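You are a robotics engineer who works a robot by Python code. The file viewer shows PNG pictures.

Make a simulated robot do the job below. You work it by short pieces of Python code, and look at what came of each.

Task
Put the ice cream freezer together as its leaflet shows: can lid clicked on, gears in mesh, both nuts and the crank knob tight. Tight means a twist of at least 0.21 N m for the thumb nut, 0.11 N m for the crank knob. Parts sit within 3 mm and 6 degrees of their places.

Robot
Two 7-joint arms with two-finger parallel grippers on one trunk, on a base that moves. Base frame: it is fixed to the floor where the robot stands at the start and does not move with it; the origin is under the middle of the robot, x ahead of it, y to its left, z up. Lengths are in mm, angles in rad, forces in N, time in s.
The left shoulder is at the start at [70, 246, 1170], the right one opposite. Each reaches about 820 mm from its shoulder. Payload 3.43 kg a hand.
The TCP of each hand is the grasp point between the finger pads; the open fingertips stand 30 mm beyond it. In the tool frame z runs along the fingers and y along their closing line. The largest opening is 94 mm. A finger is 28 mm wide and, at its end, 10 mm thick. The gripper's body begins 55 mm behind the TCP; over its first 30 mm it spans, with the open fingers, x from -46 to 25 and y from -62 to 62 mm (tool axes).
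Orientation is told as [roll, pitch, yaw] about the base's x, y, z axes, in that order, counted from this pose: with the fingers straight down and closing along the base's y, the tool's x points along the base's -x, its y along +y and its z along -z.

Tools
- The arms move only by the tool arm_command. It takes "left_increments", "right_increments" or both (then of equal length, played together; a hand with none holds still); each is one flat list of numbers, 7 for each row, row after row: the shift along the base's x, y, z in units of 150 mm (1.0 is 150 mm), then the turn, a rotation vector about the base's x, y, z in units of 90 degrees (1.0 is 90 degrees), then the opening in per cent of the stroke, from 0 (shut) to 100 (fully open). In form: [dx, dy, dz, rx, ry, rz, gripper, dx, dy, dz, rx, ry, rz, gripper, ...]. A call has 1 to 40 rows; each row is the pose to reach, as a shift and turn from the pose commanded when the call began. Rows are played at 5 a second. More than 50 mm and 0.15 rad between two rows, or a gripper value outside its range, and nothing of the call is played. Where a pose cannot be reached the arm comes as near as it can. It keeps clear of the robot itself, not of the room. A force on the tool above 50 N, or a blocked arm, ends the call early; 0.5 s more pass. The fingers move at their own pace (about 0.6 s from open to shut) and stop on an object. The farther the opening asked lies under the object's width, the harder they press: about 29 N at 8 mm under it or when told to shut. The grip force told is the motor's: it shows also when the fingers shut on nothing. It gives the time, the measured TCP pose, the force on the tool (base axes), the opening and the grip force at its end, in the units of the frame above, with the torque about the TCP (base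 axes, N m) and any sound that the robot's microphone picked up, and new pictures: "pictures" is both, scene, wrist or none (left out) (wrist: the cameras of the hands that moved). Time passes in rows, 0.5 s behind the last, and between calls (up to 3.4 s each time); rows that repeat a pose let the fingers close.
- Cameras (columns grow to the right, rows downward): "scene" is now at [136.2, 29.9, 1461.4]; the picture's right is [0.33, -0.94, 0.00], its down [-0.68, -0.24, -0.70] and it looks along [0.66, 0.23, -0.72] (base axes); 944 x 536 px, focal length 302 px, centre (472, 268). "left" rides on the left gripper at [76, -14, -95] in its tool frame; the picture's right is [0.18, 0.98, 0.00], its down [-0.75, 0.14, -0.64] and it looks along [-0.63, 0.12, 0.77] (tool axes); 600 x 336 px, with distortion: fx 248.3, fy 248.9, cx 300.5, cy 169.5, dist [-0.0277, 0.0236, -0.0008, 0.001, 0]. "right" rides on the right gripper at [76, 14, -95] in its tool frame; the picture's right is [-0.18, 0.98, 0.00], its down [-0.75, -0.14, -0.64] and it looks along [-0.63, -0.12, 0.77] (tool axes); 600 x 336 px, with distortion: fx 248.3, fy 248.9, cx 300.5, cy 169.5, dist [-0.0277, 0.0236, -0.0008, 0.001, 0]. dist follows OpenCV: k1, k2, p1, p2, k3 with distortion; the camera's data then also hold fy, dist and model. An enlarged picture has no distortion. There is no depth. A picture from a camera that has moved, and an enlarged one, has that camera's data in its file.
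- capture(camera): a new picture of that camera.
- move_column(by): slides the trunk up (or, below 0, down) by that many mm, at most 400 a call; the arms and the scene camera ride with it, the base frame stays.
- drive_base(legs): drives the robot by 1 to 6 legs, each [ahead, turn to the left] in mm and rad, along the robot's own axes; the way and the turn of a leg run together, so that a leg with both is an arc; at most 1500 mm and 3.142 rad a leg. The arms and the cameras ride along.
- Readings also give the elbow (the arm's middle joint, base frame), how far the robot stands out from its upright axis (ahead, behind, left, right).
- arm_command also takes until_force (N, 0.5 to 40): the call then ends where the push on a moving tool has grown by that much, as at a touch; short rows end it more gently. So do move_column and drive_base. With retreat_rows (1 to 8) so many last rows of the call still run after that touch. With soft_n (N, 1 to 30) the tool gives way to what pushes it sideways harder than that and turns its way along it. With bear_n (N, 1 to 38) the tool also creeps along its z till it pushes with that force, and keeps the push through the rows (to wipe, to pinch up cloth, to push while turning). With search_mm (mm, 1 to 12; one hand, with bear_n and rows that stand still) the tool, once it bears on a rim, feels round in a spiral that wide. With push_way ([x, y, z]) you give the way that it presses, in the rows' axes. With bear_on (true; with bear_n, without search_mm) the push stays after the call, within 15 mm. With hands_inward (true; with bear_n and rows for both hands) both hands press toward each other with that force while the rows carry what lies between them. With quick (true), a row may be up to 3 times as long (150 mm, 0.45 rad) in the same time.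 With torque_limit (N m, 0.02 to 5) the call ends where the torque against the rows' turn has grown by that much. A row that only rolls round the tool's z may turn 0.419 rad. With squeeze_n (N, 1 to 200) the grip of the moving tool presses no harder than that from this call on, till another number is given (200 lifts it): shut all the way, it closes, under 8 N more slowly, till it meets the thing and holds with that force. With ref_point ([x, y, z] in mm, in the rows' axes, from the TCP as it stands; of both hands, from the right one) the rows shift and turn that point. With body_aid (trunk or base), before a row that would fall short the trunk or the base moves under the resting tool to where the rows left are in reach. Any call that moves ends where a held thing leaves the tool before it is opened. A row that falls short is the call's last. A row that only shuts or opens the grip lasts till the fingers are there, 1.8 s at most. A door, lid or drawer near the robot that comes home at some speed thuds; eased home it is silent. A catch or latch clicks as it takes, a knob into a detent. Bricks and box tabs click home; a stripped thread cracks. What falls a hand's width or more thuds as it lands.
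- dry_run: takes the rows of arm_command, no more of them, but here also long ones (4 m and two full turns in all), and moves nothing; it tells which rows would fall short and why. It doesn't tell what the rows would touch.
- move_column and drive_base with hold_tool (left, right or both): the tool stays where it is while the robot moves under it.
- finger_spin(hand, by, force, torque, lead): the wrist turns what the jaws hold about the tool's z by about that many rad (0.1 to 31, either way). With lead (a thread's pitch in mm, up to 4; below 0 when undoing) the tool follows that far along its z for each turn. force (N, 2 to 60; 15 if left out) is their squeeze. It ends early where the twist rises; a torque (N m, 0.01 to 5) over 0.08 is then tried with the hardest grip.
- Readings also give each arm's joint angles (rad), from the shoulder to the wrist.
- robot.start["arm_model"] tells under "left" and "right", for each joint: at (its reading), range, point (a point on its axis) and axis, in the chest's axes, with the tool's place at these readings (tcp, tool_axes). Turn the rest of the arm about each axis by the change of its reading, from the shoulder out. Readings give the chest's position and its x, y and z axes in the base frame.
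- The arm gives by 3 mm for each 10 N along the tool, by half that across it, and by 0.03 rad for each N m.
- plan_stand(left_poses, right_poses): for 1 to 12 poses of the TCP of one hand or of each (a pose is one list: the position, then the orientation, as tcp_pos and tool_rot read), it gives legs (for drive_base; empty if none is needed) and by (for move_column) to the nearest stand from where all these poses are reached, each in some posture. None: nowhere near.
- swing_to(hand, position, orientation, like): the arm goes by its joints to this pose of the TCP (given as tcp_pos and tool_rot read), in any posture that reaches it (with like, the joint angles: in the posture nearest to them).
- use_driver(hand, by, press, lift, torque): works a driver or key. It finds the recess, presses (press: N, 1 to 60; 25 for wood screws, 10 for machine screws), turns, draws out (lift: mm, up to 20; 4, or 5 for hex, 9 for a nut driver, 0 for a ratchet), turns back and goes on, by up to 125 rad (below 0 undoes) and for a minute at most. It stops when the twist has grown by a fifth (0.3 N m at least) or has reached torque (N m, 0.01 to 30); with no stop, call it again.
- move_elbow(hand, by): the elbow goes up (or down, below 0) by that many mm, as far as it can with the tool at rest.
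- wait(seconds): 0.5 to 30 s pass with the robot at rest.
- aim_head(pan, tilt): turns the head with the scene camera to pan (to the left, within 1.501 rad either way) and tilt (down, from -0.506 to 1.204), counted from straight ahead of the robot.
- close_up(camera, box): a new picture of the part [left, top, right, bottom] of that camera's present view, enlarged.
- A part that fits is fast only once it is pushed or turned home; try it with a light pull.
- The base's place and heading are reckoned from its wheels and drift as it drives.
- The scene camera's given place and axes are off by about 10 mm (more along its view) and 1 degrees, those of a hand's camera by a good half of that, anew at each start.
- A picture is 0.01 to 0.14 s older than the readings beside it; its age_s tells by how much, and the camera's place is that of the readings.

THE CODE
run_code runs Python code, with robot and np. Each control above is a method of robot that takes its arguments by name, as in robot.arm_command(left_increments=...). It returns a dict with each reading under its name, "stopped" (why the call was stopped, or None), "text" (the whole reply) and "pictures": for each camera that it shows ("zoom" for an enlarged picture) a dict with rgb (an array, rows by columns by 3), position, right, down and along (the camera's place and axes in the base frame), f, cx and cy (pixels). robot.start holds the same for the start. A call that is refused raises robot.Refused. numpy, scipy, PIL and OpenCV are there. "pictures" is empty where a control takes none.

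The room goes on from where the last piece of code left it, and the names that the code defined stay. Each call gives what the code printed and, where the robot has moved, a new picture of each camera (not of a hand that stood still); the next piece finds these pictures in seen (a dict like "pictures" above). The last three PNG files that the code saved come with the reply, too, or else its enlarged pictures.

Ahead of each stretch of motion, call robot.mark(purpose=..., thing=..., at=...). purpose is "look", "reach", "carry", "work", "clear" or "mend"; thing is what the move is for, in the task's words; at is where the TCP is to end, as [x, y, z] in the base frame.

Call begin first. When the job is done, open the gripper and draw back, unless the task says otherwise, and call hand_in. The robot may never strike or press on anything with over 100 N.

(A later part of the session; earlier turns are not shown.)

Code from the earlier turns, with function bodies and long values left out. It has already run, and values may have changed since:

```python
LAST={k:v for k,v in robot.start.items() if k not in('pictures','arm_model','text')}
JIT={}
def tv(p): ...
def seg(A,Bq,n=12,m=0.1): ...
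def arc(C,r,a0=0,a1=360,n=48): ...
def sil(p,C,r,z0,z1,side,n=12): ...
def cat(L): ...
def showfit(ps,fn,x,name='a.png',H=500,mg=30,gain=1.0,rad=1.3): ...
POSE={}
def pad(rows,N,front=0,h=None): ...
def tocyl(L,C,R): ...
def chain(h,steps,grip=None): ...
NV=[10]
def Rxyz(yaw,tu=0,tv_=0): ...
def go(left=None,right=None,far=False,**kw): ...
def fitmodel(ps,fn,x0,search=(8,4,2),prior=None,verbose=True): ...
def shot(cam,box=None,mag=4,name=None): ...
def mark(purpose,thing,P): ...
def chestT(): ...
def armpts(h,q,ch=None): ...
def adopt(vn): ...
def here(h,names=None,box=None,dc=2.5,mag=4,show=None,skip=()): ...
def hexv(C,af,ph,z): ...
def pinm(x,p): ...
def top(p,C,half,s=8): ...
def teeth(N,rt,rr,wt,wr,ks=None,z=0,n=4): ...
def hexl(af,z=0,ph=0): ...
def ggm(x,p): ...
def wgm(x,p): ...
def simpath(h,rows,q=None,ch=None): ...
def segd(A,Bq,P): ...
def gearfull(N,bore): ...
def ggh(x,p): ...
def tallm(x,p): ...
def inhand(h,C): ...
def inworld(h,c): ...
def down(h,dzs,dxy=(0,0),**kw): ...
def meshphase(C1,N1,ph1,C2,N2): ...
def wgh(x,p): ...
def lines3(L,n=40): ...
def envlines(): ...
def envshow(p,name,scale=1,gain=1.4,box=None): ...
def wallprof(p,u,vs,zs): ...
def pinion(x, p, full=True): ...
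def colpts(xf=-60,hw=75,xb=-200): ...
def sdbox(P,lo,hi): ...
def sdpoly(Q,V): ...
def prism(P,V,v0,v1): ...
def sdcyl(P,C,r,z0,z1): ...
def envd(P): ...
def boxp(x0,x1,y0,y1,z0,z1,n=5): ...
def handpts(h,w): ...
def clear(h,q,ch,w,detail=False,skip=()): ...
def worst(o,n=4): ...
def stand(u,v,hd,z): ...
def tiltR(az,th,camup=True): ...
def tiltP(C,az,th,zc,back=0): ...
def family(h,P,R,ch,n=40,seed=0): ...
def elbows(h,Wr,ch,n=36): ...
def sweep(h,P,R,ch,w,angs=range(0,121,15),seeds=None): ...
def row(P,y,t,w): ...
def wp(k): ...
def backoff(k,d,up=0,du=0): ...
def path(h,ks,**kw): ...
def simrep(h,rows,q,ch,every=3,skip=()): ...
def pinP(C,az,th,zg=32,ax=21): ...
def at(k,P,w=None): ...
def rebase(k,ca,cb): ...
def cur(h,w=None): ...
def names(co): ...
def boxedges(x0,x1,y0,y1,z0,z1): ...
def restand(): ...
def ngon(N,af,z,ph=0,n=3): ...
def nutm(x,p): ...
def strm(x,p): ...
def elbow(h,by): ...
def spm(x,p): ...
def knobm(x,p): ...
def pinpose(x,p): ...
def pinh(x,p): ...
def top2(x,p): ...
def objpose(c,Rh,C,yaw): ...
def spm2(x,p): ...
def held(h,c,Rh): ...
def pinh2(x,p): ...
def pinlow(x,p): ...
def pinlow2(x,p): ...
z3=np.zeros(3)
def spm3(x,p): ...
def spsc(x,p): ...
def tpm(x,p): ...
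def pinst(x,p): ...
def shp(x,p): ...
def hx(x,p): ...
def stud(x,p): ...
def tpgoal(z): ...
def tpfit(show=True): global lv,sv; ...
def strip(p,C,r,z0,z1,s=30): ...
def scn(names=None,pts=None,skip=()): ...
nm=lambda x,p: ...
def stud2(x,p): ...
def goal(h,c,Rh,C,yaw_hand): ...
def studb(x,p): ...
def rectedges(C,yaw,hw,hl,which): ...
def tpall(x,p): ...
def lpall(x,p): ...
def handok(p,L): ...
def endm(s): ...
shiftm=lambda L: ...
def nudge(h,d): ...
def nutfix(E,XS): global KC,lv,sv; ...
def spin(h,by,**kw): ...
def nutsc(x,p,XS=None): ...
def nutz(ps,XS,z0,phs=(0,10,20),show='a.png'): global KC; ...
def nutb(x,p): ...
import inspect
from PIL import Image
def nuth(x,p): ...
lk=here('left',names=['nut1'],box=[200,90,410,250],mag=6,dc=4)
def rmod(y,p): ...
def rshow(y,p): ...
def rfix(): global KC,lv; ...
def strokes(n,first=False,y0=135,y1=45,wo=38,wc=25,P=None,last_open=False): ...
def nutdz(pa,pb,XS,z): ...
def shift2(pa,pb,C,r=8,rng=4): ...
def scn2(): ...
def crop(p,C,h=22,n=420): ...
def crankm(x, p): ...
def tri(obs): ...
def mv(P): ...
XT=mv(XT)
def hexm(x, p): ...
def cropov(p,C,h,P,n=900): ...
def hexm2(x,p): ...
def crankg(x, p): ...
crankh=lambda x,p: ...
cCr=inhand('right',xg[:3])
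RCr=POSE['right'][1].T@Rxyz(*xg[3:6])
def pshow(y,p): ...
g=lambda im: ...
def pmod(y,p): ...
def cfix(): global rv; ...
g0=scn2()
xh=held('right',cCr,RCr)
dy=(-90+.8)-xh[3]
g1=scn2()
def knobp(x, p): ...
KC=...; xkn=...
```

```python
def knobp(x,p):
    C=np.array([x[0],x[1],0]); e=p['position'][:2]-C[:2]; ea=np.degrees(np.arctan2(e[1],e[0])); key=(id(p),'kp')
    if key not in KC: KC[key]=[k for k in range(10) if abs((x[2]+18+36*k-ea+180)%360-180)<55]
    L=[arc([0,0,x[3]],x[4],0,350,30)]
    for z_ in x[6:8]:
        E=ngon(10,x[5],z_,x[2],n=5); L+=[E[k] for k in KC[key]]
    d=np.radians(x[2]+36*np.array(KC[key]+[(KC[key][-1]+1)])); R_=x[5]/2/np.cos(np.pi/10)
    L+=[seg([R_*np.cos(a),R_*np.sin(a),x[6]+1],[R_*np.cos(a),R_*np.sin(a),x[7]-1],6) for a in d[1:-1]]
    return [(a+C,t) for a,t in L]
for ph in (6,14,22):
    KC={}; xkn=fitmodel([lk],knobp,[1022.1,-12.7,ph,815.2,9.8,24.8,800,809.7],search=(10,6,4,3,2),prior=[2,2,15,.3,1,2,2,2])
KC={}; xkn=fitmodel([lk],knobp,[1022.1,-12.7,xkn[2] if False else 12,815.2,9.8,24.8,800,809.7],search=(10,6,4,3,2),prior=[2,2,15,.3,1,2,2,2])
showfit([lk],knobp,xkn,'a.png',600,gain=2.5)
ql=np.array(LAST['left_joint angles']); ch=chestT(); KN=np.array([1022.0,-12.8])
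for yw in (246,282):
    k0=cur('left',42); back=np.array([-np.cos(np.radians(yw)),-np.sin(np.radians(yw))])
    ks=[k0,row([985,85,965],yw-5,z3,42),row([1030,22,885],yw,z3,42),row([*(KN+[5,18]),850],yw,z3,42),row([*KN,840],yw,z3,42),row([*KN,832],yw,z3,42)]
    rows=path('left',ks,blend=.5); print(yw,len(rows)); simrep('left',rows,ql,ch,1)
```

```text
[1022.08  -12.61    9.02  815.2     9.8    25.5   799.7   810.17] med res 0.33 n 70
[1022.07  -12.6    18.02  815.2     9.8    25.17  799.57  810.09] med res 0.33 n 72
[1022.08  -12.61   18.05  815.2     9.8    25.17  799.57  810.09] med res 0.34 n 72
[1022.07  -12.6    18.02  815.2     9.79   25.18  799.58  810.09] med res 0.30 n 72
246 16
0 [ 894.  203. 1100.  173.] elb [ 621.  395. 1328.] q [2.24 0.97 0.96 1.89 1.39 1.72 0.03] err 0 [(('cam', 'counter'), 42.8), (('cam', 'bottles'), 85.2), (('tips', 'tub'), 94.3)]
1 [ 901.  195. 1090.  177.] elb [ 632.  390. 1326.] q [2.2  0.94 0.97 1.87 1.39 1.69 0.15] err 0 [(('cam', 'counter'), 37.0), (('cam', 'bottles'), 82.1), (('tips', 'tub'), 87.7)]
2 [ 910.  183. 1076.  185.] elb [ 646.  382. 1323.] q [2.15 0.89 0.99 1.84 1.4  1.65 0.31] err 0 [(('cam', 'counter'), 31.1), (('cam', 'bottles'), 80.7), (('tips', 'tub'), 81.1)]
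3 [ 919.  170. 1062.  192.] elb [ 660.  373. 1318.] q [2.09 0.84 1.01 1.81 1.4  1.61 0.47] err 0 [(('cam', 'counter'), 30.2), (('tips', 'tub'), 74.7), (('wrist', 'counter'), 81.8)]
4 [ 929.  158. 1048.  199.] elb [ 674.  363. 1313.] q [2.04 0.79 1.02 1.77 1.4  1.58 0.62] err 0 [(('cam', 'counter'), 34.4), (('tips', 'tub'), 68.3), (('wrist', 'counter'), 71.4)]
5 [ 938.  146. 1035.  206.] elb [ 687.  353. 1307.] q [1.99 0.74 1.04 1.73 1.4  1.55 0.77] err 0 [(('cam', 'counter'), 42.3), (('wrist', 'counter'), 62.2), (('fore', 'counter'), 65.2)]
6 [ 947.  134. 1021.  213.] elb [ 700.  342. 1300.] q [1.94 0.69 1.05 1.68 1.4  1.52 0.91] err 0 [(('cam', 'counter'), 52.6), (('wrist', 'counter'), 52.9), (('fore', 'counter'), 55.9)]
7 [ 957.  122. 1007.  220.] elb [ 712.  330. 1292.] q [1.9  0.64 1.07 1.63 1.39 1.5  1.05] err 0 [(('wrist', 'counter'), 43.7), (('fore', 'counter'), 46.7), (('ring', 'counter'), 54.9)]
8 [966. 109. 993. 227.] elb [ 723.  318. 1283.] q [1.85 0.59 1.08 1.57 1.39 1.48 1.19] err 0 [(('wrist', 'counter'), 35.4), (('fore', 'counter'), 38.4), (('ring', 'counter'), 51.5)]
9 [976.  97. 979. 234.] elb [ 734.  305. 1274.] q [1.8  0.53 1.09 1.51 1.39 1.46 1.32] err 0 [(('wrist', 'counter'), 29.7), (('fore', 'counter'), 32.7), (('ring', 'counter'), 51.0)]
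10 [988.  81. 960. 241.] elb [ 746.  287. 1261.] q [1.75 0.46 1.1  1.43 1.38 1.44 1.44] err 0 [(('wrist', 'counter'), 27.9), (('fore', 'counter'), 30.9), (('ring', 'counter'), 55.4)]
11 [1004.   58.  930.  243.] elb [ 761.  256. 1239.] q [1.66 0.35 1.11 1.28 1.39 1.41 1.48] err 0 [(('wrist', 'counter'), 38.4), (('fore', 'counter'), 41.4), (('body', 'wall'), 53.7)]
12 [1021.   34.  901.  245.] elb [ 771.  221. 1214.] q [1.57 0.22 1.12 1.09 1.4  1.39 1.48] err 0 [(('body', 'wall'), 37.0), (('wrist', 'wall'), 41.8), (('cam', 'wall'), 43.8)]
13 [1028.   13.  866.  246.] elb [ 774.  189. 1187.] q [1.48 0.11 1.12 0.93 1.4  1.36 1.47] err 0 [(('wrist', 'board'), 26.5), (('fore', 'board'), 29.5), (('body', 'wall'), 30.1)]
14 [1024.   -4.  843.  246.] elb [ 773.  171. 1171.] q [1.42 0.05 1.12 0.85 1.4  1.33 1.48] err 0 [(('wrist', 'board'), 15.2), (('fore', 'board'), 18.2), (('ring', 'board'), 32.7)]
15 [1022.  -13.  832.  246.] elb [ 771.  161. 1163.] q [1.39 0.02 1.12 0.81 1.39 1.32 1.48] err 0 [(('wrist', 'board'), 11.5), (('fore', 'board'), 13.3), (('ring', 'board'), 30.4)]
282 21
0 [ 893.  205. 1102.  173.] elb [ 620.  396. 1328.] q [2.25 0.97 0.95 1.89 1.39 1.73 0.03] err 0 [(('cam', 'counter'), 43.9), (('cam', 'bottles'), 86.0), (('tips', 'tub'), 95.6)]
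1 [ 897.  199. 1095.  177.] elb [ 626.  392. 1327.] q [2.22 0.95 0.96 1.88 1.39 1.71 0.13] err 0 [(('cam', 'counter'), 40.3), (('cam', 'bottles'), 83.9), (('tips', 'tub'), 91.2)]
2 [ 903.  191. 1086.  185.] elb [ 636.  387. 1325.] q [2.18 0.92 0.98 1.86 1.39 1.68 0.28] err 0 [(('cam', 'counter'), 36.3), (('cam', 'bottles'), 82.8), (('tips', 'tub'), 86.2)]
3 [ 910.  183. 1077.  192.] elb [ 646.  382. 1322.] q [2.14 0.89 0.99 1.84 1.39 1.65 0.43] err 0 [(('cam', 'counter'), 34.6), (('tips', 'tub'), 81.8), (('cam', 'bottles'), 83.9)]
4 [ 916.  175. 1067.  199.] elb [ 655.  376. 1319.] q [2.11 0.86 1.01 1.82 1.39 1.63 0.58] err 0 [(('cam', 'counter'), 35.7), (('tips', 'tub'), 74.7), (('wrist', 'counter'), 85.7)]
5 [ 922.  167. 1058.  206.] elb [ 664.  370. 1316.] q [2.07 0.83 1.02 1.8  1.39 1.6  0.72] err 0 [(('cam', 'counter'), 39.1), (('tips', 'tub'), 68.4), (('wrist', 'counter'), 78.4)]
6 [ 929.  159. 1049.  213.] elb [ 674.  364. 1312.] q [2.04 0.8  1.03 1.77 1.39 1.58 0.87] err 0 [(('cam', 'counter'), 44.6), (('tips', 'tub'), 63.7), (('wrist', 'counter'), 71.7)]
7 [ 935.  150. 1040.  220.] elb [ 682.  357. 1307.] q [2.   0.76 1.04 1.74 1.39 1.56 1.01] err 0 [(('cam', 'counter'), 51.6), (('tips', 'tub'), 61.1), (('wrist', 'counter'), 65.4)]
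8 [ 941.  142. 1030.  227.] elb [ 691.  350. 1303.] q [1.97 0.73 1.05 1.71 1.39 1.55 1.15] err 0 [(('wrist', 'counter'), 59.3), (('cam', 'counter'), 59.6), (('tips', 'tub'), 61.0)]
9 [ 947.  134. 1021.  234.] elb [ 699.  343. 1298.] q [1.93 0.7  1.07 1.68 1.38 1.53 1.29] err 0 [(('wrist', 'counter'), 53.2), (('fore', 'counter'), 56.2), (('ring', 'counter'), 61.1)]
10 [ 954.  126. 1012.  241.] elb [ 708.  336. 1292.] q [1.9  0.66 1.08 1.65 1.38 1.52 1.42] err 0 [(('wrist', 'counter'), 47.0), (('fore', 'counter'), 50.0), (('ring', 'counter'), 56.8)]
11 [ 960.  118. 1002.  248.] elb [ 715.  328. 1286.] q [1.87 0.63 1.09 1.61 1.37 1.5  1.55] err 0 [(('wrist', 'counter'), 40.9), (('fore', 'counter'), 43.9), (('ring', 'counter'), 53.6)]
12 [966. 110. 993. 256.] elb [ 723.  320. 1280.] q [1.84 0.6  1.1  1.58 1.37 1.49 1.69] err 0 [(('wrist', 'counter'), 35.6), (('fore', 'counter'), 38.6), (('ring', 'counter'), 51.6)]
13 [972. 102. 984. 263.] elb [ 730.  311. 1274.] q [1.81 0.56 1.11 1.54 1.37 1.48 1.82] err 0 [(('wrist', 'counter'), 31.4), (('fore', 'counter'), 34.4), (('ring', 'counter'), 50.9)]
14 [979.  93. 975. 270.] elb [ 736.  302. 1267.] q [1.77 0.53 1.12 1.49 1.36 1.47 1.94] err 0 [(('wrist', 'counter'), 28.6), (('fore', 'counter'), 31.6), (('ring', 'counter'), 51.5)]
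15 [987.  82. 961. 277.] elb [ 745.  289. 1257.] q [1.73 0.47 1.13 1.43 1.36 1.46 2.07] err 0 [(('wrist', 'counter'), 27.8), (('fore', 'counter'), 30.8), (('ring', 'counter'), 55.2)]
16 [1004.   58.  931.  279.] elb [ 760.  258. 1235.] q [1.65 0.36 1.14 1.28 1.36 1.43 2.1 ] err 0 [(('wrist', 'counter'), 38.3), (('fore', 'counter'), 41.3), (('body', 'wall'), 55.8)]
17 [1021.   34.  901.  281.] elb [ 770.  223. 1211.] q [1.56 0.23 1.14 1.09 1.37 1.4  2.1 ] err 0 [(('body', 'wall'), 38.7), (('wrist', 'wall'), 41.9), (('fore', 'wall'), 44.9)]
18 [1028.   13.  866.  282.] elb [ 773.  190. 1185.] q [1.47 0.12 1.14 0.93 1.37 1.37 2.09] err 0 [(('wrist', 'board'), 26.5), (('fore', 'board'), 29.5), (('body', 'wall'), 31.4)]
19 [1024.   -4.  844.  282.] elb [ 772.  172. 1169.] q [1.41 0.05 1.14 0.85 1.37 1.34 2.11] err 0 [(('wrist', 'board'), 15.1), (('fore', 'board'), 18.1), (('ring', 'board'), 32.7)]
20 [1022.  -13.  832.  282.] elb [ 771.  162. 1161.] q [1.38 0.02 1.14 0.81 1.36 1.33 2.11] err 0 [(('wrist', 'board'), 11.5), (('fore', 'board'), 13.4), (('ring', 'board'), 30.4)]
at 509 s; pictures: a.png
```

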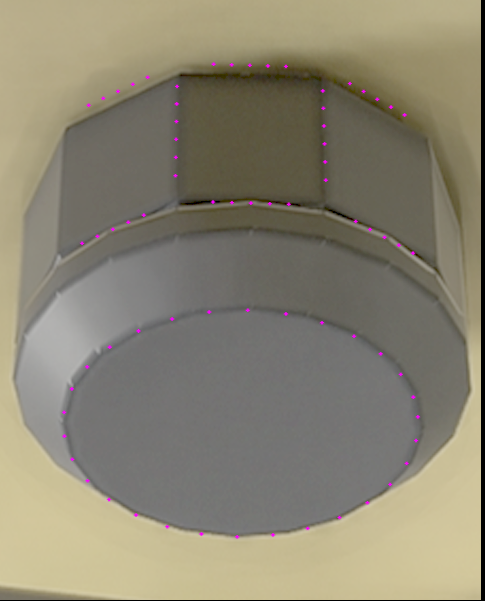

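```python
KN=np.array([1022.07,-12.6,815.2])
mark('clear','crank',[800,-215,1140])
r=go(right=chain('right',[([0,0,0],1,0,44)]))
k1=cur('right',44); rr=path('right',[k1,at(k1,k1[:3]+[0,0,60]),row([765,15,1150],-90,z3,44),row([800,-215,1140],-90,z3,44)])
k0=cur('left',56); ks=[k0,row([983,87,965],262,z3,56),row([1030,24,885],270,z3,56),row([1034,8,858],270,z3,56)]
rl=path('left',ks,blend=.7); rl=np.vstack([[k0]*2,rl]); print(len(rl),len(rr))
ql=np.array(LAST['left_joint angles']); qr=np.array(LAST['right_joint angles']); ch=chestT()
ol=simpath('left',rl,ql,ch); orr=simpath('right',pad(rr,len(rl)),qr,ch)
def armcloud(h,q,w):
    P,R,pts=armpts(h,q,ch); L={k:(a@R.T+P,r_) for k,(a,r_) in handpts(h,w).items()}
    L['wrist']=(pts[5:6],49); L['fore']=(np.linspace(pts[5],pts[3],12),np.linspace(46,52,12)); L['elbow']=(pts[3:4],72); L['upper']=(np.linspace(pts[3],pts[1],6),62)
    return np.vstack([a for a,r_ in L.values()]),np.concatenate([np.broadcast_to(r_,len(a)) for a,r_ in L.values()])
from scipy.spatial.distance import cdist
gap=[]
for (qa,_),(qb,_) in zip(ol,orr):
    A,ra=armcloud('left',qa,56); B,rb=armcloud('right',qb,44); gap.append((cdist(A,B)-ra[:,None]-rb[None]).min())
print(np.round(gap)); simrep('left',rl,ql,ch,4); simrep('right',rr,qr,ch,3)
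if min(gap)>30:
    mark('reach','crank knob',[1034,8,858]); r=go(left=rl,right=rr,far=True)
```

```text
right: P[ 749.6    78.69 1071.38] yaw -88.15 tilt[-0.28 -0.01] w 44.2 gf 0.1 F[-0.3   0.33  0.5 ] T[ 0.02 -0.01  0.01] q[ 2.11 -0.15  1.29  1.66  1.69  1.45 -0.3 ] elb[ 771. -241. 1362.]
t 509.7 chest z 1226.3 stopped:  left_mean force: [0.26, 0.19, 0.02] right_mean force: [0.08, 0.29, 0.45]
  lag right [-0.62 -0.17  1.37] miss [ 0.22  0.26 -0.17]
21 11
[ 64.  65.  65.  83. 102. 124. 148. 173. 200. 217. 224. 221. 218. 216. 215. 214. 217. 214. 209. 203. 200.]
0 [ 891.  208. 1105.  170.] elb [ 617.  398. 1328.] q [ 2.26  0.98  0.95  1.9   1.38  1.74 -0.02] err 0 [(('cam', 'counter'), 46.0), (('cam', 'bottles'), 87.4), (('tips', 'tub'), 97.6)]
4 [ 904.  190. 1084.  184.] elb [ 638.  387. 1324.] q [2.18 0.92 0.98 1.86 1.39 1.67 0.28] err 0 [(('cam', 'counter'), 35.1), (('cam', 'bottles'), 82.3), (('tips', 'tub'), 84.9)]
8 [ 931.  154. 1043.  211.] elb [ 678.  361. 1310.] q [2.02 0.78 1.03 1.76 1.39 1.57 0.84] err 0 [(('cam', 'counter'), 43.9), (('tips', 'tub'), 60.7), (('wrist', 'counter'), 68.7)]
12 [ 958.  119. 1002.  238.] elb [ 715.  329. 1288.] q [1.88 0.63 1.08 1.62 1.38 1.5  1.37] err 0 [(('wrist', 'counter'), 42.2), (('fore', 'counter'), 45.2), (('ring', 'counter'), 54.9)]
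16 [993.  74. 949. 264.] elb [ 751.  279. 1251.] q [1.71 0.43 1.12 1.38 1.37 1.43 1.84] err 0 [(('wrist', 'counter'), 31.5), (('fore', 'counter'), 34.5), (('ring', 'counter'), 61.7)]
20 [1034.    8.  858.  270.] elb [ 774.  177. 1177.] q [1.44 0.07 1.14 0.84 1.39 1.37 1.85] err 0 [(('wrist', 'board'), 26.1), (('body', 'wall'), 29.0), (('fore', 'board'), 29.1)]
0 [ 750.   79. 1085.  -88.] elb [ 768. -242. 1369.] q [ 2.13 -0.14  1.31  1.65  1.7   1.48 -0.32] err 0 [(('tips', 'tub'), 74.8), (('body', 'pin'), 80.4), (('fing', 'tub'), 94.8)]
3 [ 764.   14. 1147.  -90.] elb [ 763. -315. 1402.] q [ 2.24  0.11  1.36  1.82  1.74  1.58 -0.4 ] err 0 [(('tips', 'tub'), 138.9), (('body', 'pin'), 146.2), (('fing', 'tub'), 158.7)]
6 [ 782.  -99. 1145.  -90.] elb [ 746. -427. 1399.] q [ 2.3   0.5   1.26  2.12  1.69  1.59 -0.51] err 0 [(('tips', 'board'), 177.2), (('fing', 'board'), 180.3), (('tips', 'strutL'), 186.8)]
9 [ 798. -202. 1141.  -90.] elb [ 699. -520. 1374.] q [ 2.41  0.86  1.1   2.29  1.59  1.67 -0.73] err 0 [(('tips', 'board'), 161.5), (('fing', 'board'), 164.6), (('tips', 'strutL'), 176.5)]
10 [ 800. -215. 1140.  -90.] elb [ 691. -530. 1368.] q [ 2.43  0.9   1.07  2.3   1.57  1.69 -0.77] err 0 [(('tips', 'board'), 159.4), (('fing', 'board'), 162.6), (('tips', 'strutL'), 178.8)]
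left: P[1034.76    9.17  857.56] yaw 270.10 tilt[ 0.22 -0.01] w 56.3 gf 0.0 F[ 0.26  0.11 -0.5 ] T[-0.04  0.06  0.  ] q[1.45 0.07 1.13 0.84 1.4  1.37 1.85] elb[ 776.  178. 1178.]
right: P[ 800.77 -214.07 1137.73] yaw -89.99 tilt[-0.24 -0.04] w 44.2 gf 0.0 F[0.35 0.08 0.2 ] T[-0.01 -0.02  0.01] q[ 2.42  0.9   1.08  2.31  1.57  1.7  -0.76] elb[ 695. -531. 1369.]
t 514.4 chest z 1226.6 stopped: 
  lag left [ 0.76  1.17 -0.44] miss [ 0.76  1.17 -0.44]
  lag right [ 0.77  0.93 -2.27] miss [ 0.77  0.93 -2.27]
at 514 s; pictures: scene, right, left
```

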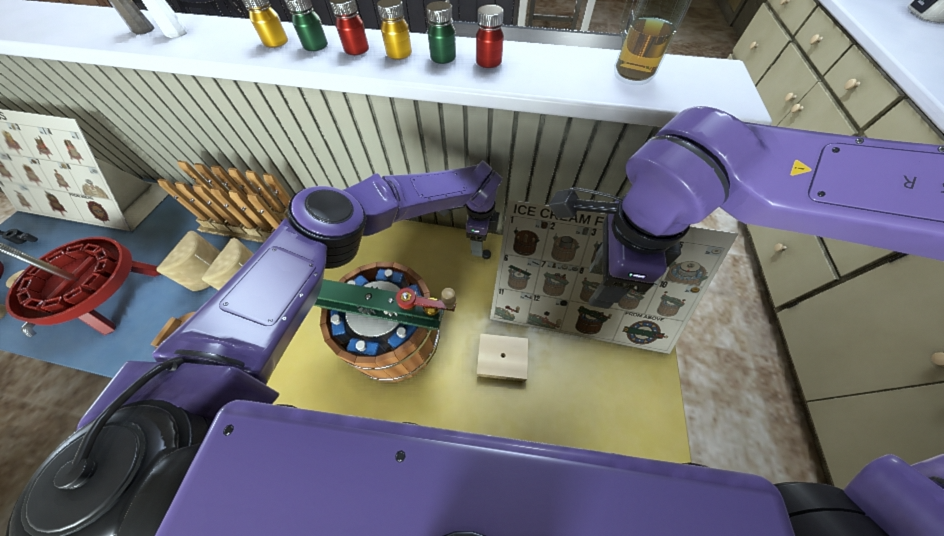

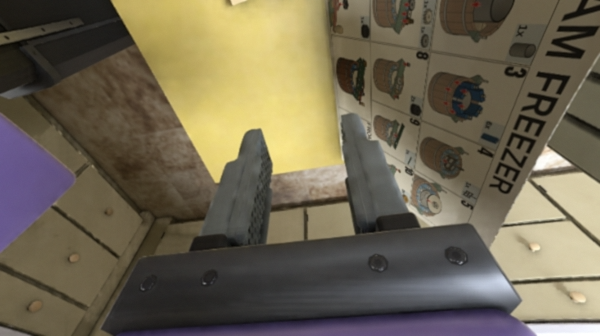

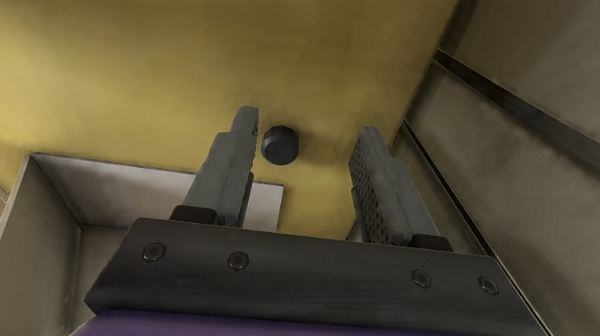

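```python
def lshot(box=[200,60,410,230],jit=None):
    NV[0]+=1; vn='l%d'%NV[0]; shot('left',box,6,vn); JIT[vn]=(JIT[lk['name']] if jit is None else jit).copy(); p=tv(vn); globals()[vn]=p; return p
lv=lshot(); adopt(lv['name'])
GK=xkn[3:].copy()
knobq=lambda x,p: knobp(np.r_[x[:3],GK],p)
KC={}; xq=fitmodel([lv],knobq,[*KN[:2],18],search=(14,8,5,3,2),prior=[3,3,8]); showfit([lv],knobq,xq,'a.png',450,gain=2.5)
z=shot('scene',[440,140,560,270],6,'tmp'); Image.fromarray(np.clip(z['rgb']*1.5,0,255).astype(np.uint8)).save('b.png')
sK=scn(); Image.fromarray(crop(sK,np.array([749,50,1055.]),65,800)).save('c.png')
```

```text
left true TCP [1036.55    9.57  856.72] yaw 270.11 [ 0.24 -0.02]
[1022.61  -12.27   18.27] med res 0.62 n 71
s245 shift [ 0.08 -0.07  0.11] rot deg [ 0.   -0.01 -0.06] stand [0.64 0.34] -0.24 med 0.7 []
  used ['rim1', 'rim2', 'rim3', 'rim4', 'rim5', 'rim6', 'rim7', 'rim10', 'rim11', 'rim12', 'rim13', 'rim14', 'rim15', 'rim16'] dropped []
at 514 s; pictures: a.png, b.png, c.png
```

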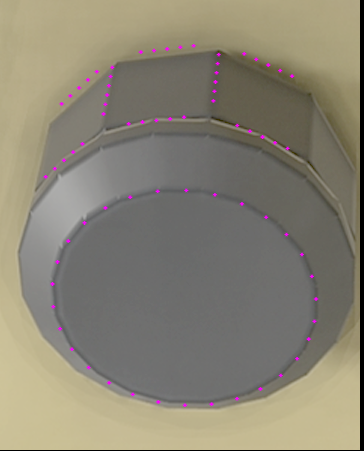

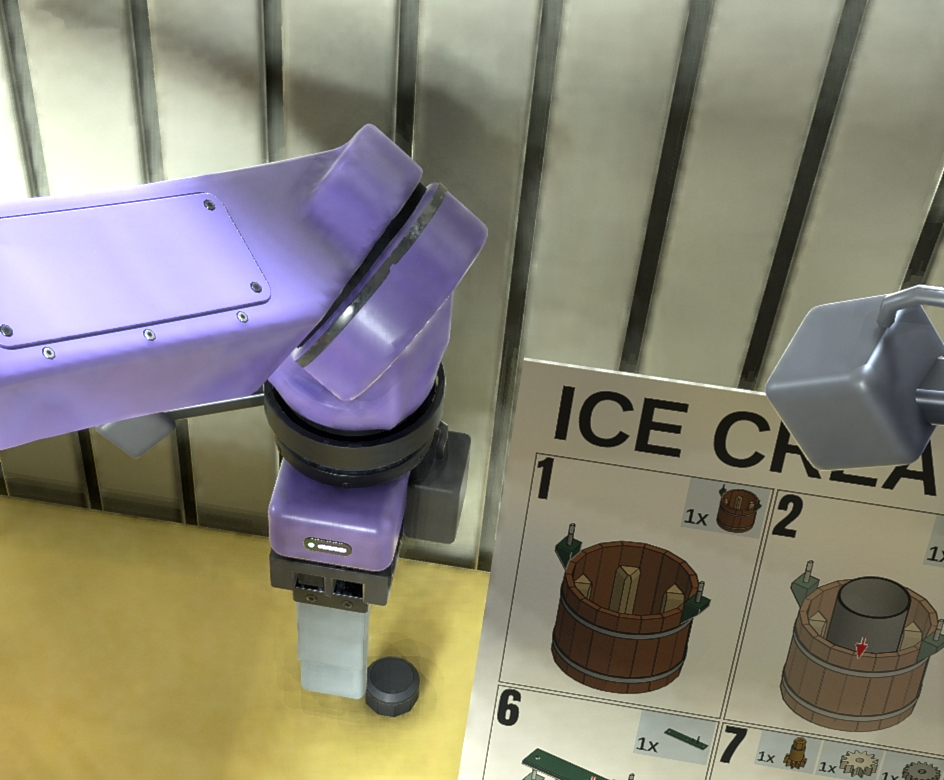

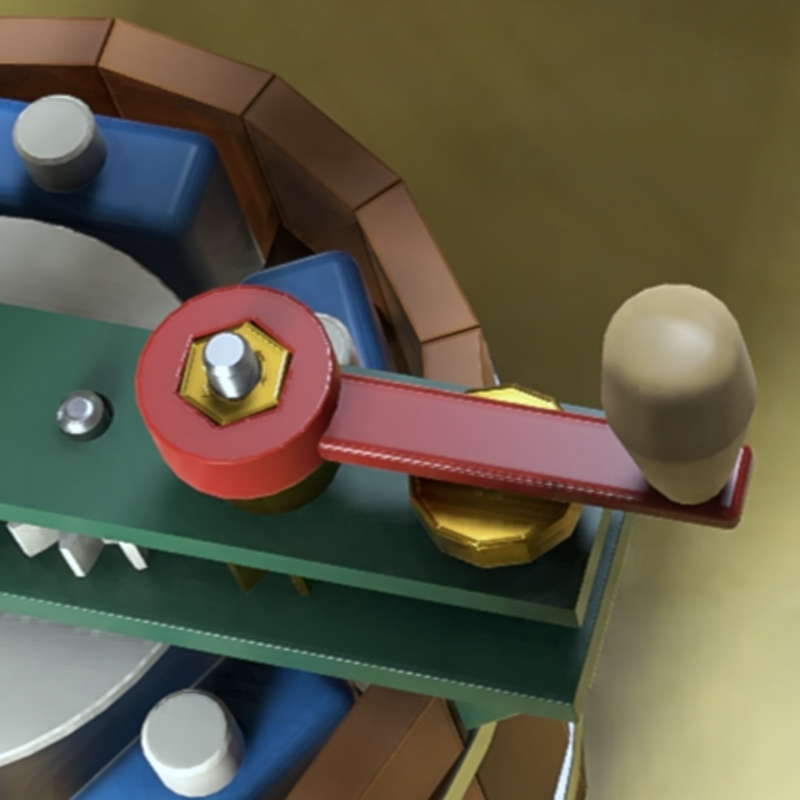

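```python
k0=cur('left',56); kG=row([xq[0]+9.5,xq[1],832.8],270.2,z3,56)
rows=path('left',[k0,row([xq[0]+11,xq[1]+6,840],270.2,z3,56),kG],speed=12)
simrep('left',rows,np.array(LAST['left_joint angles']),chestT(),2)
mark('reach','crank knob',kG[:3])
r=go(left=rows)
lv=lshot(); adopt(lv['name'])
KC={}; xq=fitmodel([lv],knobq,[*xq[:2],18],search=(14,8,5,3,2),prior=[3,3,8]); showfit([lv],knobq,xq,'a.png',450,gain=2.5); print(xq[:2]-POSE['left'][0][:2])
z=shot('scene',[440,140,560,270],6,'tmp'); Image.fromarray(np.clip(z['rgb']*1.5,0,255).astype(np.uint8)).save('b.png')
```

```text
0 [1036.    7.  854.  270.] elb [ 773.  171. 1174.] q [1.43 0.05 1.13 0.81 1.4  1.37 1.84] err 0 [(('wrist', 'board'), 26.7), (('body', 'wall'), 26.9), (('wrist', 'wall'), 27.2)]
2 [1034.   -5.  841.  270.] elb [ 772.  158. 1164.] q [1.4  0.01 1.13 0.75 1.4  1.35 1.84] err 0 [(('wrist', 'board'), 20.8), (('fore', 'board'), 21.2), (('body', 'wall'), 29.4)]
4 [1032.  -12.  833.  270.] elb [ 770.  149. 1158.] q [ 1.37 -0.02  1.13  0.71  1.4   1.34  1.84] err 0 [(('fore', 'board'), 15.5), (('wrist', 'board'), 18.2), (('body', 'wall'), 31.0)]
left: P[1031.77  -10.86  833.21] yaw 269.99 tilt[-0.37  0.29] w 56.3 gf 0.1 F[0.2  0.24 0.1 ] T[ 0.   -0.02  0.  ] q[ 1.38 -0.    1.14  0.74  1.4   1.34  1.85] elb[ 769.  153. 1161.]
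t 516.0 chest z 1226.6 stopped: 
  lag left [ 0.42  2.57 -0.03] miss [-0.34  1.41  0.41]
left true TCP [1031.83  -10.66  833.54] yaw 270.03 [-0.35  0.26]
[1022.96  -12.26   18.99] med res 0.37 n 72
[-8.87 -1.6 ]
at 516 s; pictures: scene, left, a.png, b.png
```

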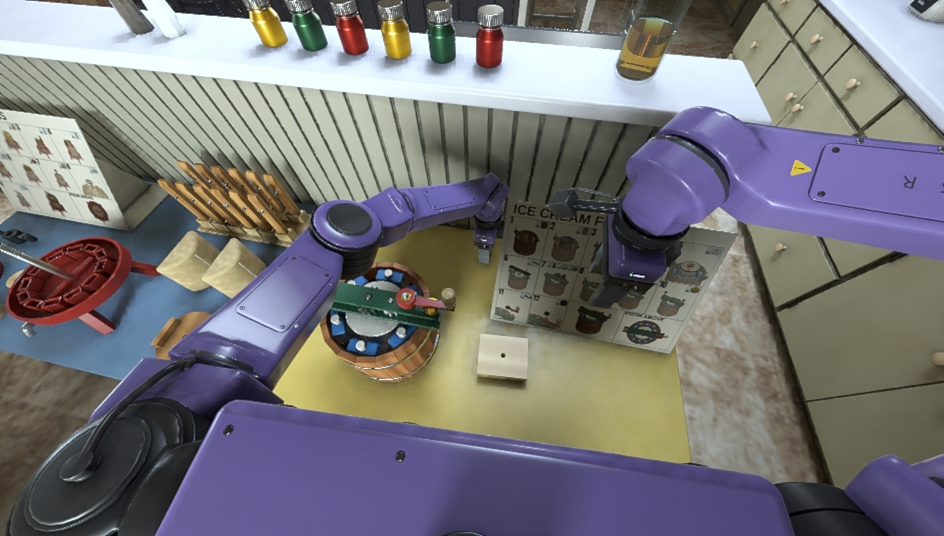

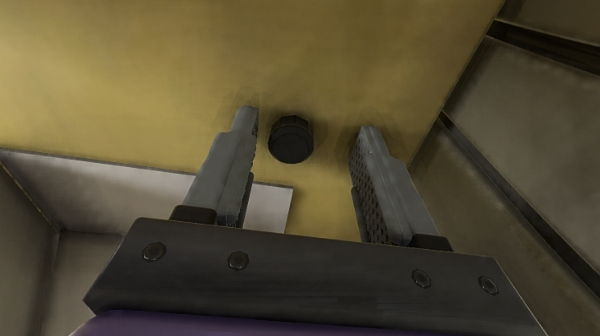

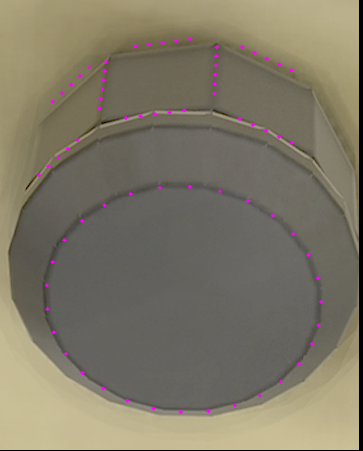

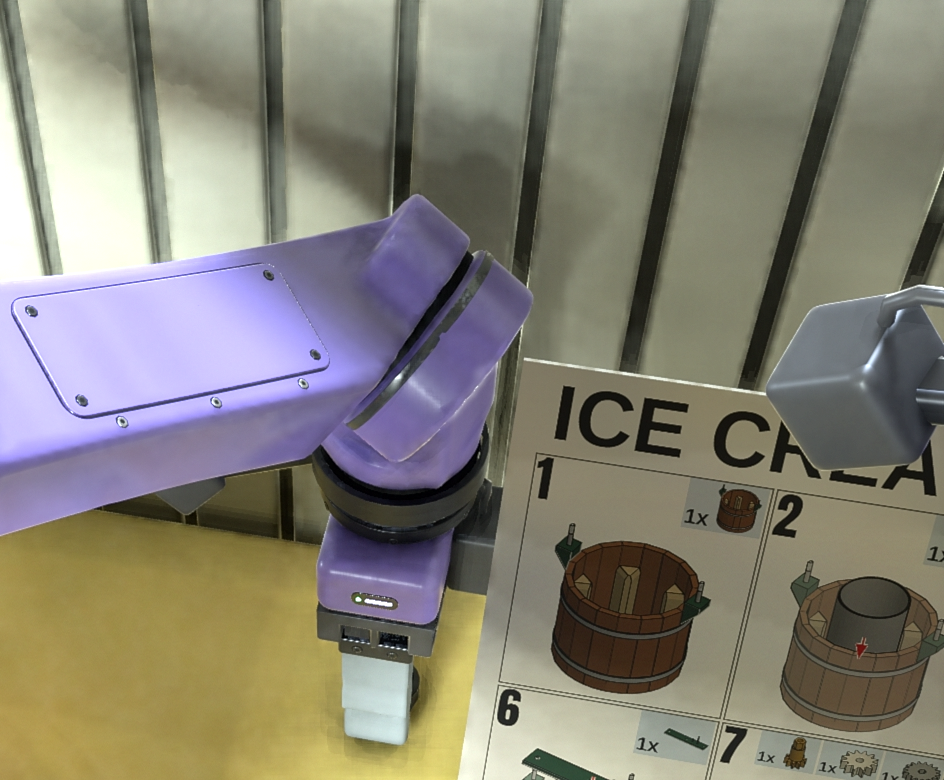

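```python
r=go(left=chain('left',[([0,-1.4,-.5],1,0,48),([0,0,0],1,0,40),([0,0,0],1,0,32),([0,0,0],1,0,0)]))
lv=lshot(); adopt(lv['name'])
def knobh(x,p):
    # u,v,ztop,phase,rx,ry ; hand view
    key=(id(p),'kh')
    if key not in KC:
        e=p['position'][:2]-np.array(x[:2]); ea=np.degrees(np.arctan2(e[1],e[0]))-x[3]; KC[key]=(ea,sorted([k for k in range(-10,10) if abs(18+36*k-((ea+180)%360-180))<46]))
    ea,ks=KC[key]; R_=25.18/2/np.cos(np.pi/10)
    L=[arc([0,0,0],9.8,ea-150,ea+150,26),arc([0,0,0],9.8,ea+150,ea+210,6)]
    E=ngon(10,25.18,-5.1,0,n=5); L+=[E[k%10] for k in ks]
    L+=[seg([R_*np.cos(a),R_*np.sin(a),-13.5],[R_*np.cos(a),R_*np.sin(a),-6],6) for a in np.radians(36*np.array(ks[1:]))]
    return tocyl(L,np.array(x[:3]),Rxyz(*x[3:6]))
KC={}; xq=fitmodel([lv],knobh,[*POSE['left'][0][:2],815.2,18,0,0],search=(14,8,5,3,2),prior=[3,3,.1,8,.05,.05]); showfit([lv],knobh,xq,'a.png',600,gain=2.5); print(xq[:3]-POSE['left'][0])
cKn=inhand('left',xq[:3]); RKn=POSE['left'][1].T@Rxyz(*xq[3:6]); print(cKn); lk0=lv
```

```text
left: P[1031.46  -12.13  833.52] yaw 269.99 tilt[-0.3   0.28] w 24.6 gf 29.0 F[ 0.36 -1.   -0.4 ] T[0.02 0.   0.01] q[ 1.38 -0.01  1.13  0.73  1.4   1.35  1.84] elb[ 771.  154. 1158.]
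t 517.2 chest z 1226.6 stopped:  left_mean force: [0.02, 0.1, 0.03] right_mean force: [-0.03, 0.19, 0.1]
  lag left [0.05 2.5  0.44] miss [-0.37 -0.07  0.47]
left true TCP [1031.54  -12.09  833.14] yaw 269.97 [-0.28  0.28]
[1031.32  -13.01  815.19   15.68    0.      0.  ] med res 0.42 n 57
[ -0.22  -0.92 -17.95]
[-0.83 -0.13 17.95]
at 517 s; pictures: scene, left, a.png
```

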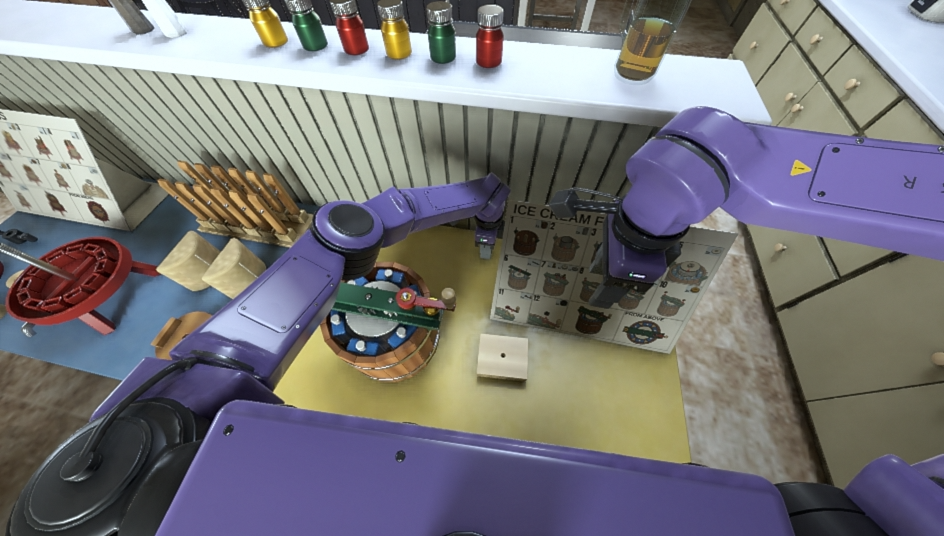

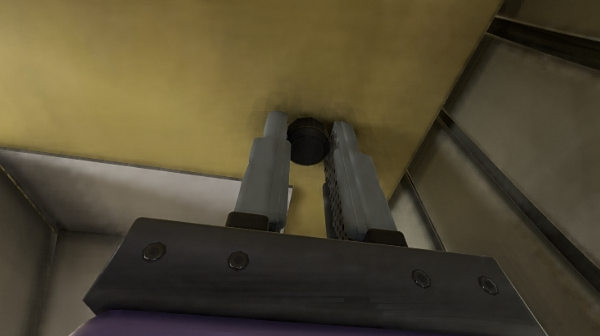

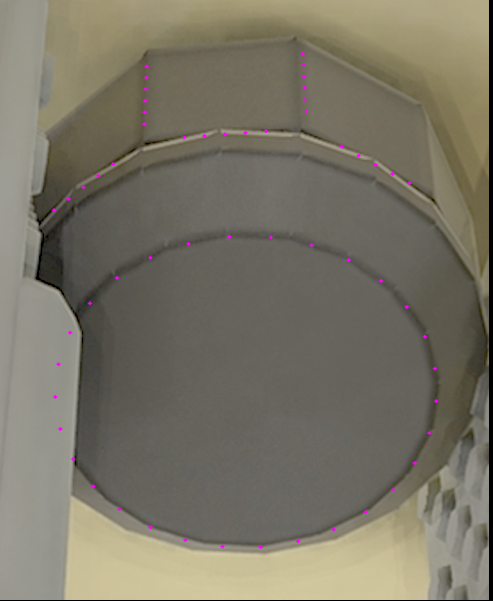

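```python
def ptop(x,p):
    C=np.array([x[0],x[1],0]); return [arc(C+[0,0,1060.4],x[2],0,350,24)]+[sil(p,C,3.9,1053.5,1059,s_,8) for s_ in(-1,1)]
xpt=fitmodel([sK],ptop,[749.35,78.3,3.1],search=(4,3,2),prior=[1,1,.4])
def hubs(x,p):
    e=p['position'][:2]-np.array(x[:2]); ea=np.degrees(np.arctan2(e[1],e[0]))-x[3]
    L=[arc([0,0,-.5],15.95,ea+90,ea+270,24),arc([0,0,-13.6],15.95,ea-80,ea-10,10)]+[seg([22,6.9,-7.5],[50,6.9,-7.5],14),seg([22,-6.9,-13.3],[60,-6.9,-13.3],14)]
    return tocyl(L,np.array(x[:3]),Rxyz(x[3]))
xhb=fitmodel([sK],hubs,[749.35,78.3,1052.4,-89],search=(6,4,3,2),prior=[1,1,.3,3])
Image.fromarray(cropov(sK,np.array([749,65,1050.]),38,np.vstack([cat(ptop(xpt,sK))[0],cat(hubs(xhb,sK))[0]]))).save('a.png')
PT=np.array([xpt[0],xpt[1],1060.4]); KH=16.3
kH=goal('left',cKn,RKn,[PT[0],PT[1],PT[2]+KH+7],225); print(kH)
k0=cur('left',0)
ks=[k0,at(k0,k0[:3]+[2,6,10]),row([1032,24,885],270,z3,0),row([981,87,968],262,z3,0),row([885,105,1110],245,z3,0),at(kH,kH[:3]+[16,2,22],0),at(kH,kH[:3],0)]
rows=path('left',ks,blend=.7); print(len(rows)); qH=simrep('left',rows,np.array(LAST['left_joint angles']),chestT(),1)
rr=[]
for yw in (225,180,135,90,45): kk=kH.copy(); kk[2]=1086; kk[3]=yw; kk[7]=36; rr.append(kk)
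simrep('left',np.array(rr),qH,chestT(),1)
```

```text
[749.32  78.34   3.04] med res 0.16 n 38
[ 749.24   78.5  1052.41  -88.66] med res 0.29 n 58
[ 750.12   78.84 1101.65  225.      0.      0.4    -0.      0.  ]
14
0 [1032.   -4.  845.  270.] elb [ 772.  162. 1167.] q [1.41 0.02 1.13 0.78 1.4  1.36 1.85] err 0 [(('wrist', 'board'), 20.2), (('fore', 'board'), 22.3), (('wrist', 'wall'), 30.3)]
1 [1032.   12.  868.  270.] elb [ 774.  185. 1185.] q [1.47 0.1  1.14 0.9  1.39 1.37 1.86] err 0 [(('wrist', 'board'), 27.8), (('body', 'wall'), 30.3), (('wrist', 'wall'), 30.5)]
2 [1023.   35.  900.  269.] elb [ 771.  221. 1212.] q [1.56 0.23 1.13 1.08 1.38 1.39 1.88] err 0 [(('body', 'wall'), 39.5), (('wrist', 'wall'), 40.3), (('fore', 'wall'), 43.3)]
3 [1005.   57.  929.  266.] elb [ 761.  256. 1236.] q [1.65 0.35 1.12 1.27 1.37 1.41 1.87] err 0 [(('wrist', 'counter'), 39.5), (('fore', 'counter'), 42.5), (('body', 'wall'), 56.0)]
4 [987.  78. 958. 263.] elb [ 747.  286. 1258.] q [1.73 0.46 1.11 1.43 1.37 1.44 1.84] err 0 [(('wrist', 'counter'), 29.6), (('fore', 'counter'), 32.6), (('ring', 'counter'), 57.5)]
5 [966.  90. 990. 259.] elb [ 731.  309. 1279.] q [1.82 0.55 1.11 1.57 1.37 1.49 1.79] err 0 [(('wrist', 'counter'), 36.5), (('fore', 'counter'), 39.5), (('ring', 'counter'), 53.2)]
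6 [ 943.   94. 1024.  255.] elb [ 714.  325. 1298.] q [1.91 0.62 1.11 1.69 1.37 1.54 1.74] err 0 [(('wrist', 'counter'), 57.7), (('fore', 'counter'), 60.7), (('ring', 'counter'), 65.2)]
7 [ 921.   98. 1057.  251.] elb [ 697.  339. 1315.] q [2.   0.69 1.12 1.79 1.38 1.6  1.68] err 0 [(('wrist', 'counter'), 80.8), (('body', 'counter'), 81.3), (('tips', 'tub'), 82.9)]
8 [ 898.  102. 1090.  247.] elb [ 678.  352. 1329.] q [2.08 0.75 1.13 1.88 1.4  1.67 1.6 ] err 0 [(('tips', 'tub'), 92.4), (('body', 'counter'), 98.3), (('fing', 'tub'), 107.3)]
9 [ 865.  101. 1112.  242.] elb [ 660.  364. 1338.] q [2.16 0.81 1.15 2.   1.41 1.72 1.54] err 0 [(('tips', 'tub'), 103.1), (('fing', 'tub'), 122.1), (('body', 'pin'), 125.3)]
10 [ 825.   93. 1117.  235.] elb [ 645.  374. 1340.] q [2.2  0.86 1.17 2.14 1.42 1.73 1.51] err 0 [(('tips', 'tub'), 106.8), (('body', 'pin'), 115.6), (('fing', 'tub'), 126.8)]
11 [ 786.   85. 1121.  228.] elb [ 633.  382. 1341.] q [2.23 0.91 1.19 2.27 1.44 1.74 1.48] err 0 [(('tips', 'tub'), 110.6), (('body', 'pin'), 115.0), (('fing', 'tub'), 130.6)]
12 [ 760.   80. 1112.  225.] elb [ 628.  387. 1337.] q [2.23 0.93 1.2  2.37 1.44 1.72 1.51] err 0 [(('tips', 'tub'), 101.5), (('body', 'pin'), 105.9), (('fing', 'tub'), 121.4)]
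13 [ 750.   79. 1102.  225.] elb [ 628.  389. 1334.] q [2.21 0.94 1.19 2.41 1.43 1.7  1.54] err 0 [(('tips', 'tub'), 91.6), (('body', 'pin'), 96.9), (('fing', 'tub'), 111.5)]
0 [ 750.   79. 1086.  225.] elb [ 632.  388. 1328.] q [2.18 0.94 1.17 2.42 1.39 1.66 1.57] err 0 [(('tips', 'tub'), 75.8), (('body', 'pin'), 81.4), (('fing', 'tub'), 95.8)]
1 [ 750.   79. 1086.  180.] elb [ 631.  387. 1333.] q [2.21 0.93 1.14 2.42 1.41 1.64 0.79] err 0 [(('tips', 'tub'), 75.9), (('body', 'pin'), 81.3), (('fing', 'tub'), 95.9)]
2 [ 750.   79. 1086.  135.] elb [ 630.  386. 1338.] q [2.24 0.92 1.12 2.42 1.43 1.62 0.01] err 0 [(('tips', 'tub'), 75.8), (('body', 'pin'), 81.4), (('fing', 'tub'), 95.8)]
3 [ 750.   79. 1086.   90.] elb [ 629.  384. 1342.] q [ 2.26  0.92  1.1   2.42  1.44  1.61 -0.78] err 0 [(('tips', 'tub'), 75.8), (('body', 'pin'), 81.7), (('fing', 'tub'), 95.8)]
4 [ 750.   79. 1086.   45.] elb [ 627.  383. 1345.] q [ 2.28  0.91  1.08  2.42  1.46  1.59 -1.56] err 0 [(('tips', 'tub'), 75.8), (('body', 'pin'), 81.4), (('fing', 'tub'), 95.8)]
at 517 s; pictures: a.png
```

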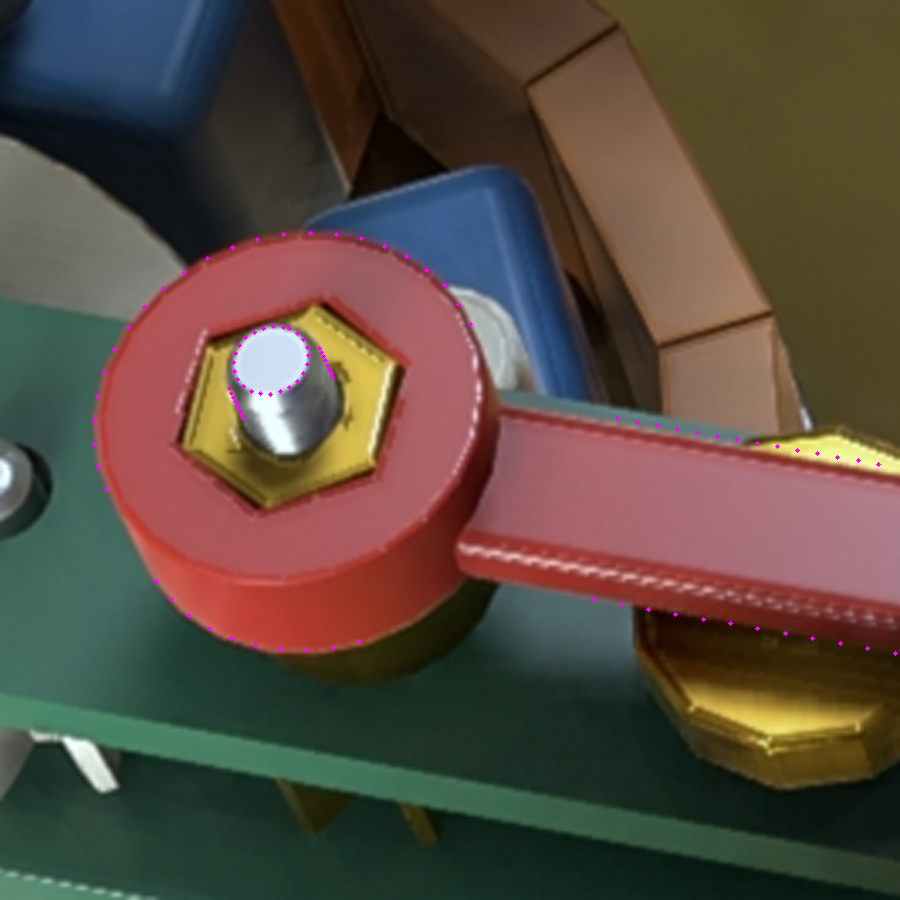

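```python
mark('carry','crank knob',kH[:3])
r=go(left=rows,far=True)
HB=xhb.copy()
def hubm(y,p):
    e=p['position'][:2]-HB[:2]; ea=np.degrees(np.arctan2(e[1],e[0])); C=np.r_[HB[:2],0]
    L=[arc(C+[0,0,HB[2]-13.6],15.95,ea-60,ea+60,20),arc(C+[0,0,HB[2]-.5],15.95,ea-55,ea+55,20)]
    L+=tocyl([seg([s_*XT[4],-58,0],[s_*XT[4],0,0],16) for s_ in(-1,1)],XT[:3],Rxyz(XT[3]))
    return [(a-y,t) for a,t in L]
def kfix(show=True):
    global lv,KC
    lv=here('left'); KC={}
    xq=fitmodel([lv],knobh,held('left',cKn,RKn),search=(5,3,2),prior=[1,1,.1,3,.05,.05],verbose=False); print('in-hand change',xq[:3]-held('left',cKn,RKn)[:3])
    y=fitmodel([lv],hubm,[0,0,0],search=(6,4,3,2),prior=[2,2,.7]); nudge('left',y); xk_=held('left',cKn,RKn)
    print('knob off pin',xk_[:2]-PT[:2],'bottom over tip',xk_[2]-KH-PT[2],'tilt',xk_[4:]); showfit([lv],lambda y,p: hubm(y,p)+[(a-y,t) for a,t in [arc(PT-[0,0,8.7],3.9,-30,120,10)]],y,'a.png',900,gain=1.2,mg=120); return xk_
xk_=kfix()
```

```text
left: P[ 749.99   81.68 1102.78] yaw 224.88 tilt[-0.2   0.34] w 24.6 gf 29.2 F[ 0.74  0.25 -0.1 ] T[-0.01  0.    0.02] q[2.23 0.95 1.18 2.41 1.44 1.7  1.54] elb[ 621.  394. 1335.]
t 520.6 chest z 1226.6 stopped: 
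  lag left [-0.13  2.84  1.13] miss [-0.13  2.84  1.13]
l248 shift [ 0.58  0.5  -0.09] rot deg [-0.02 -0.03 -0.11] stand [0.64 0.34] -0.24 med 0.53 []
  used ['rim1', 'rim12', 'rim13', 'rim14', 'rim15'] dropped []
left true TCP [ 749.43   81.61 1103.33] yaw 224.75 [-0.25  0.31]
in-hand change [-0.14  0.02 -0.  ]
[-0.04 -0.48  0.03] med res 0.39 n 60
knob off pin [-0.71  2.22] bottom over tip 8.713775695088543 tilt [-0.26 -0.09]
at 521 s; pictures: scene, left, a.png
```

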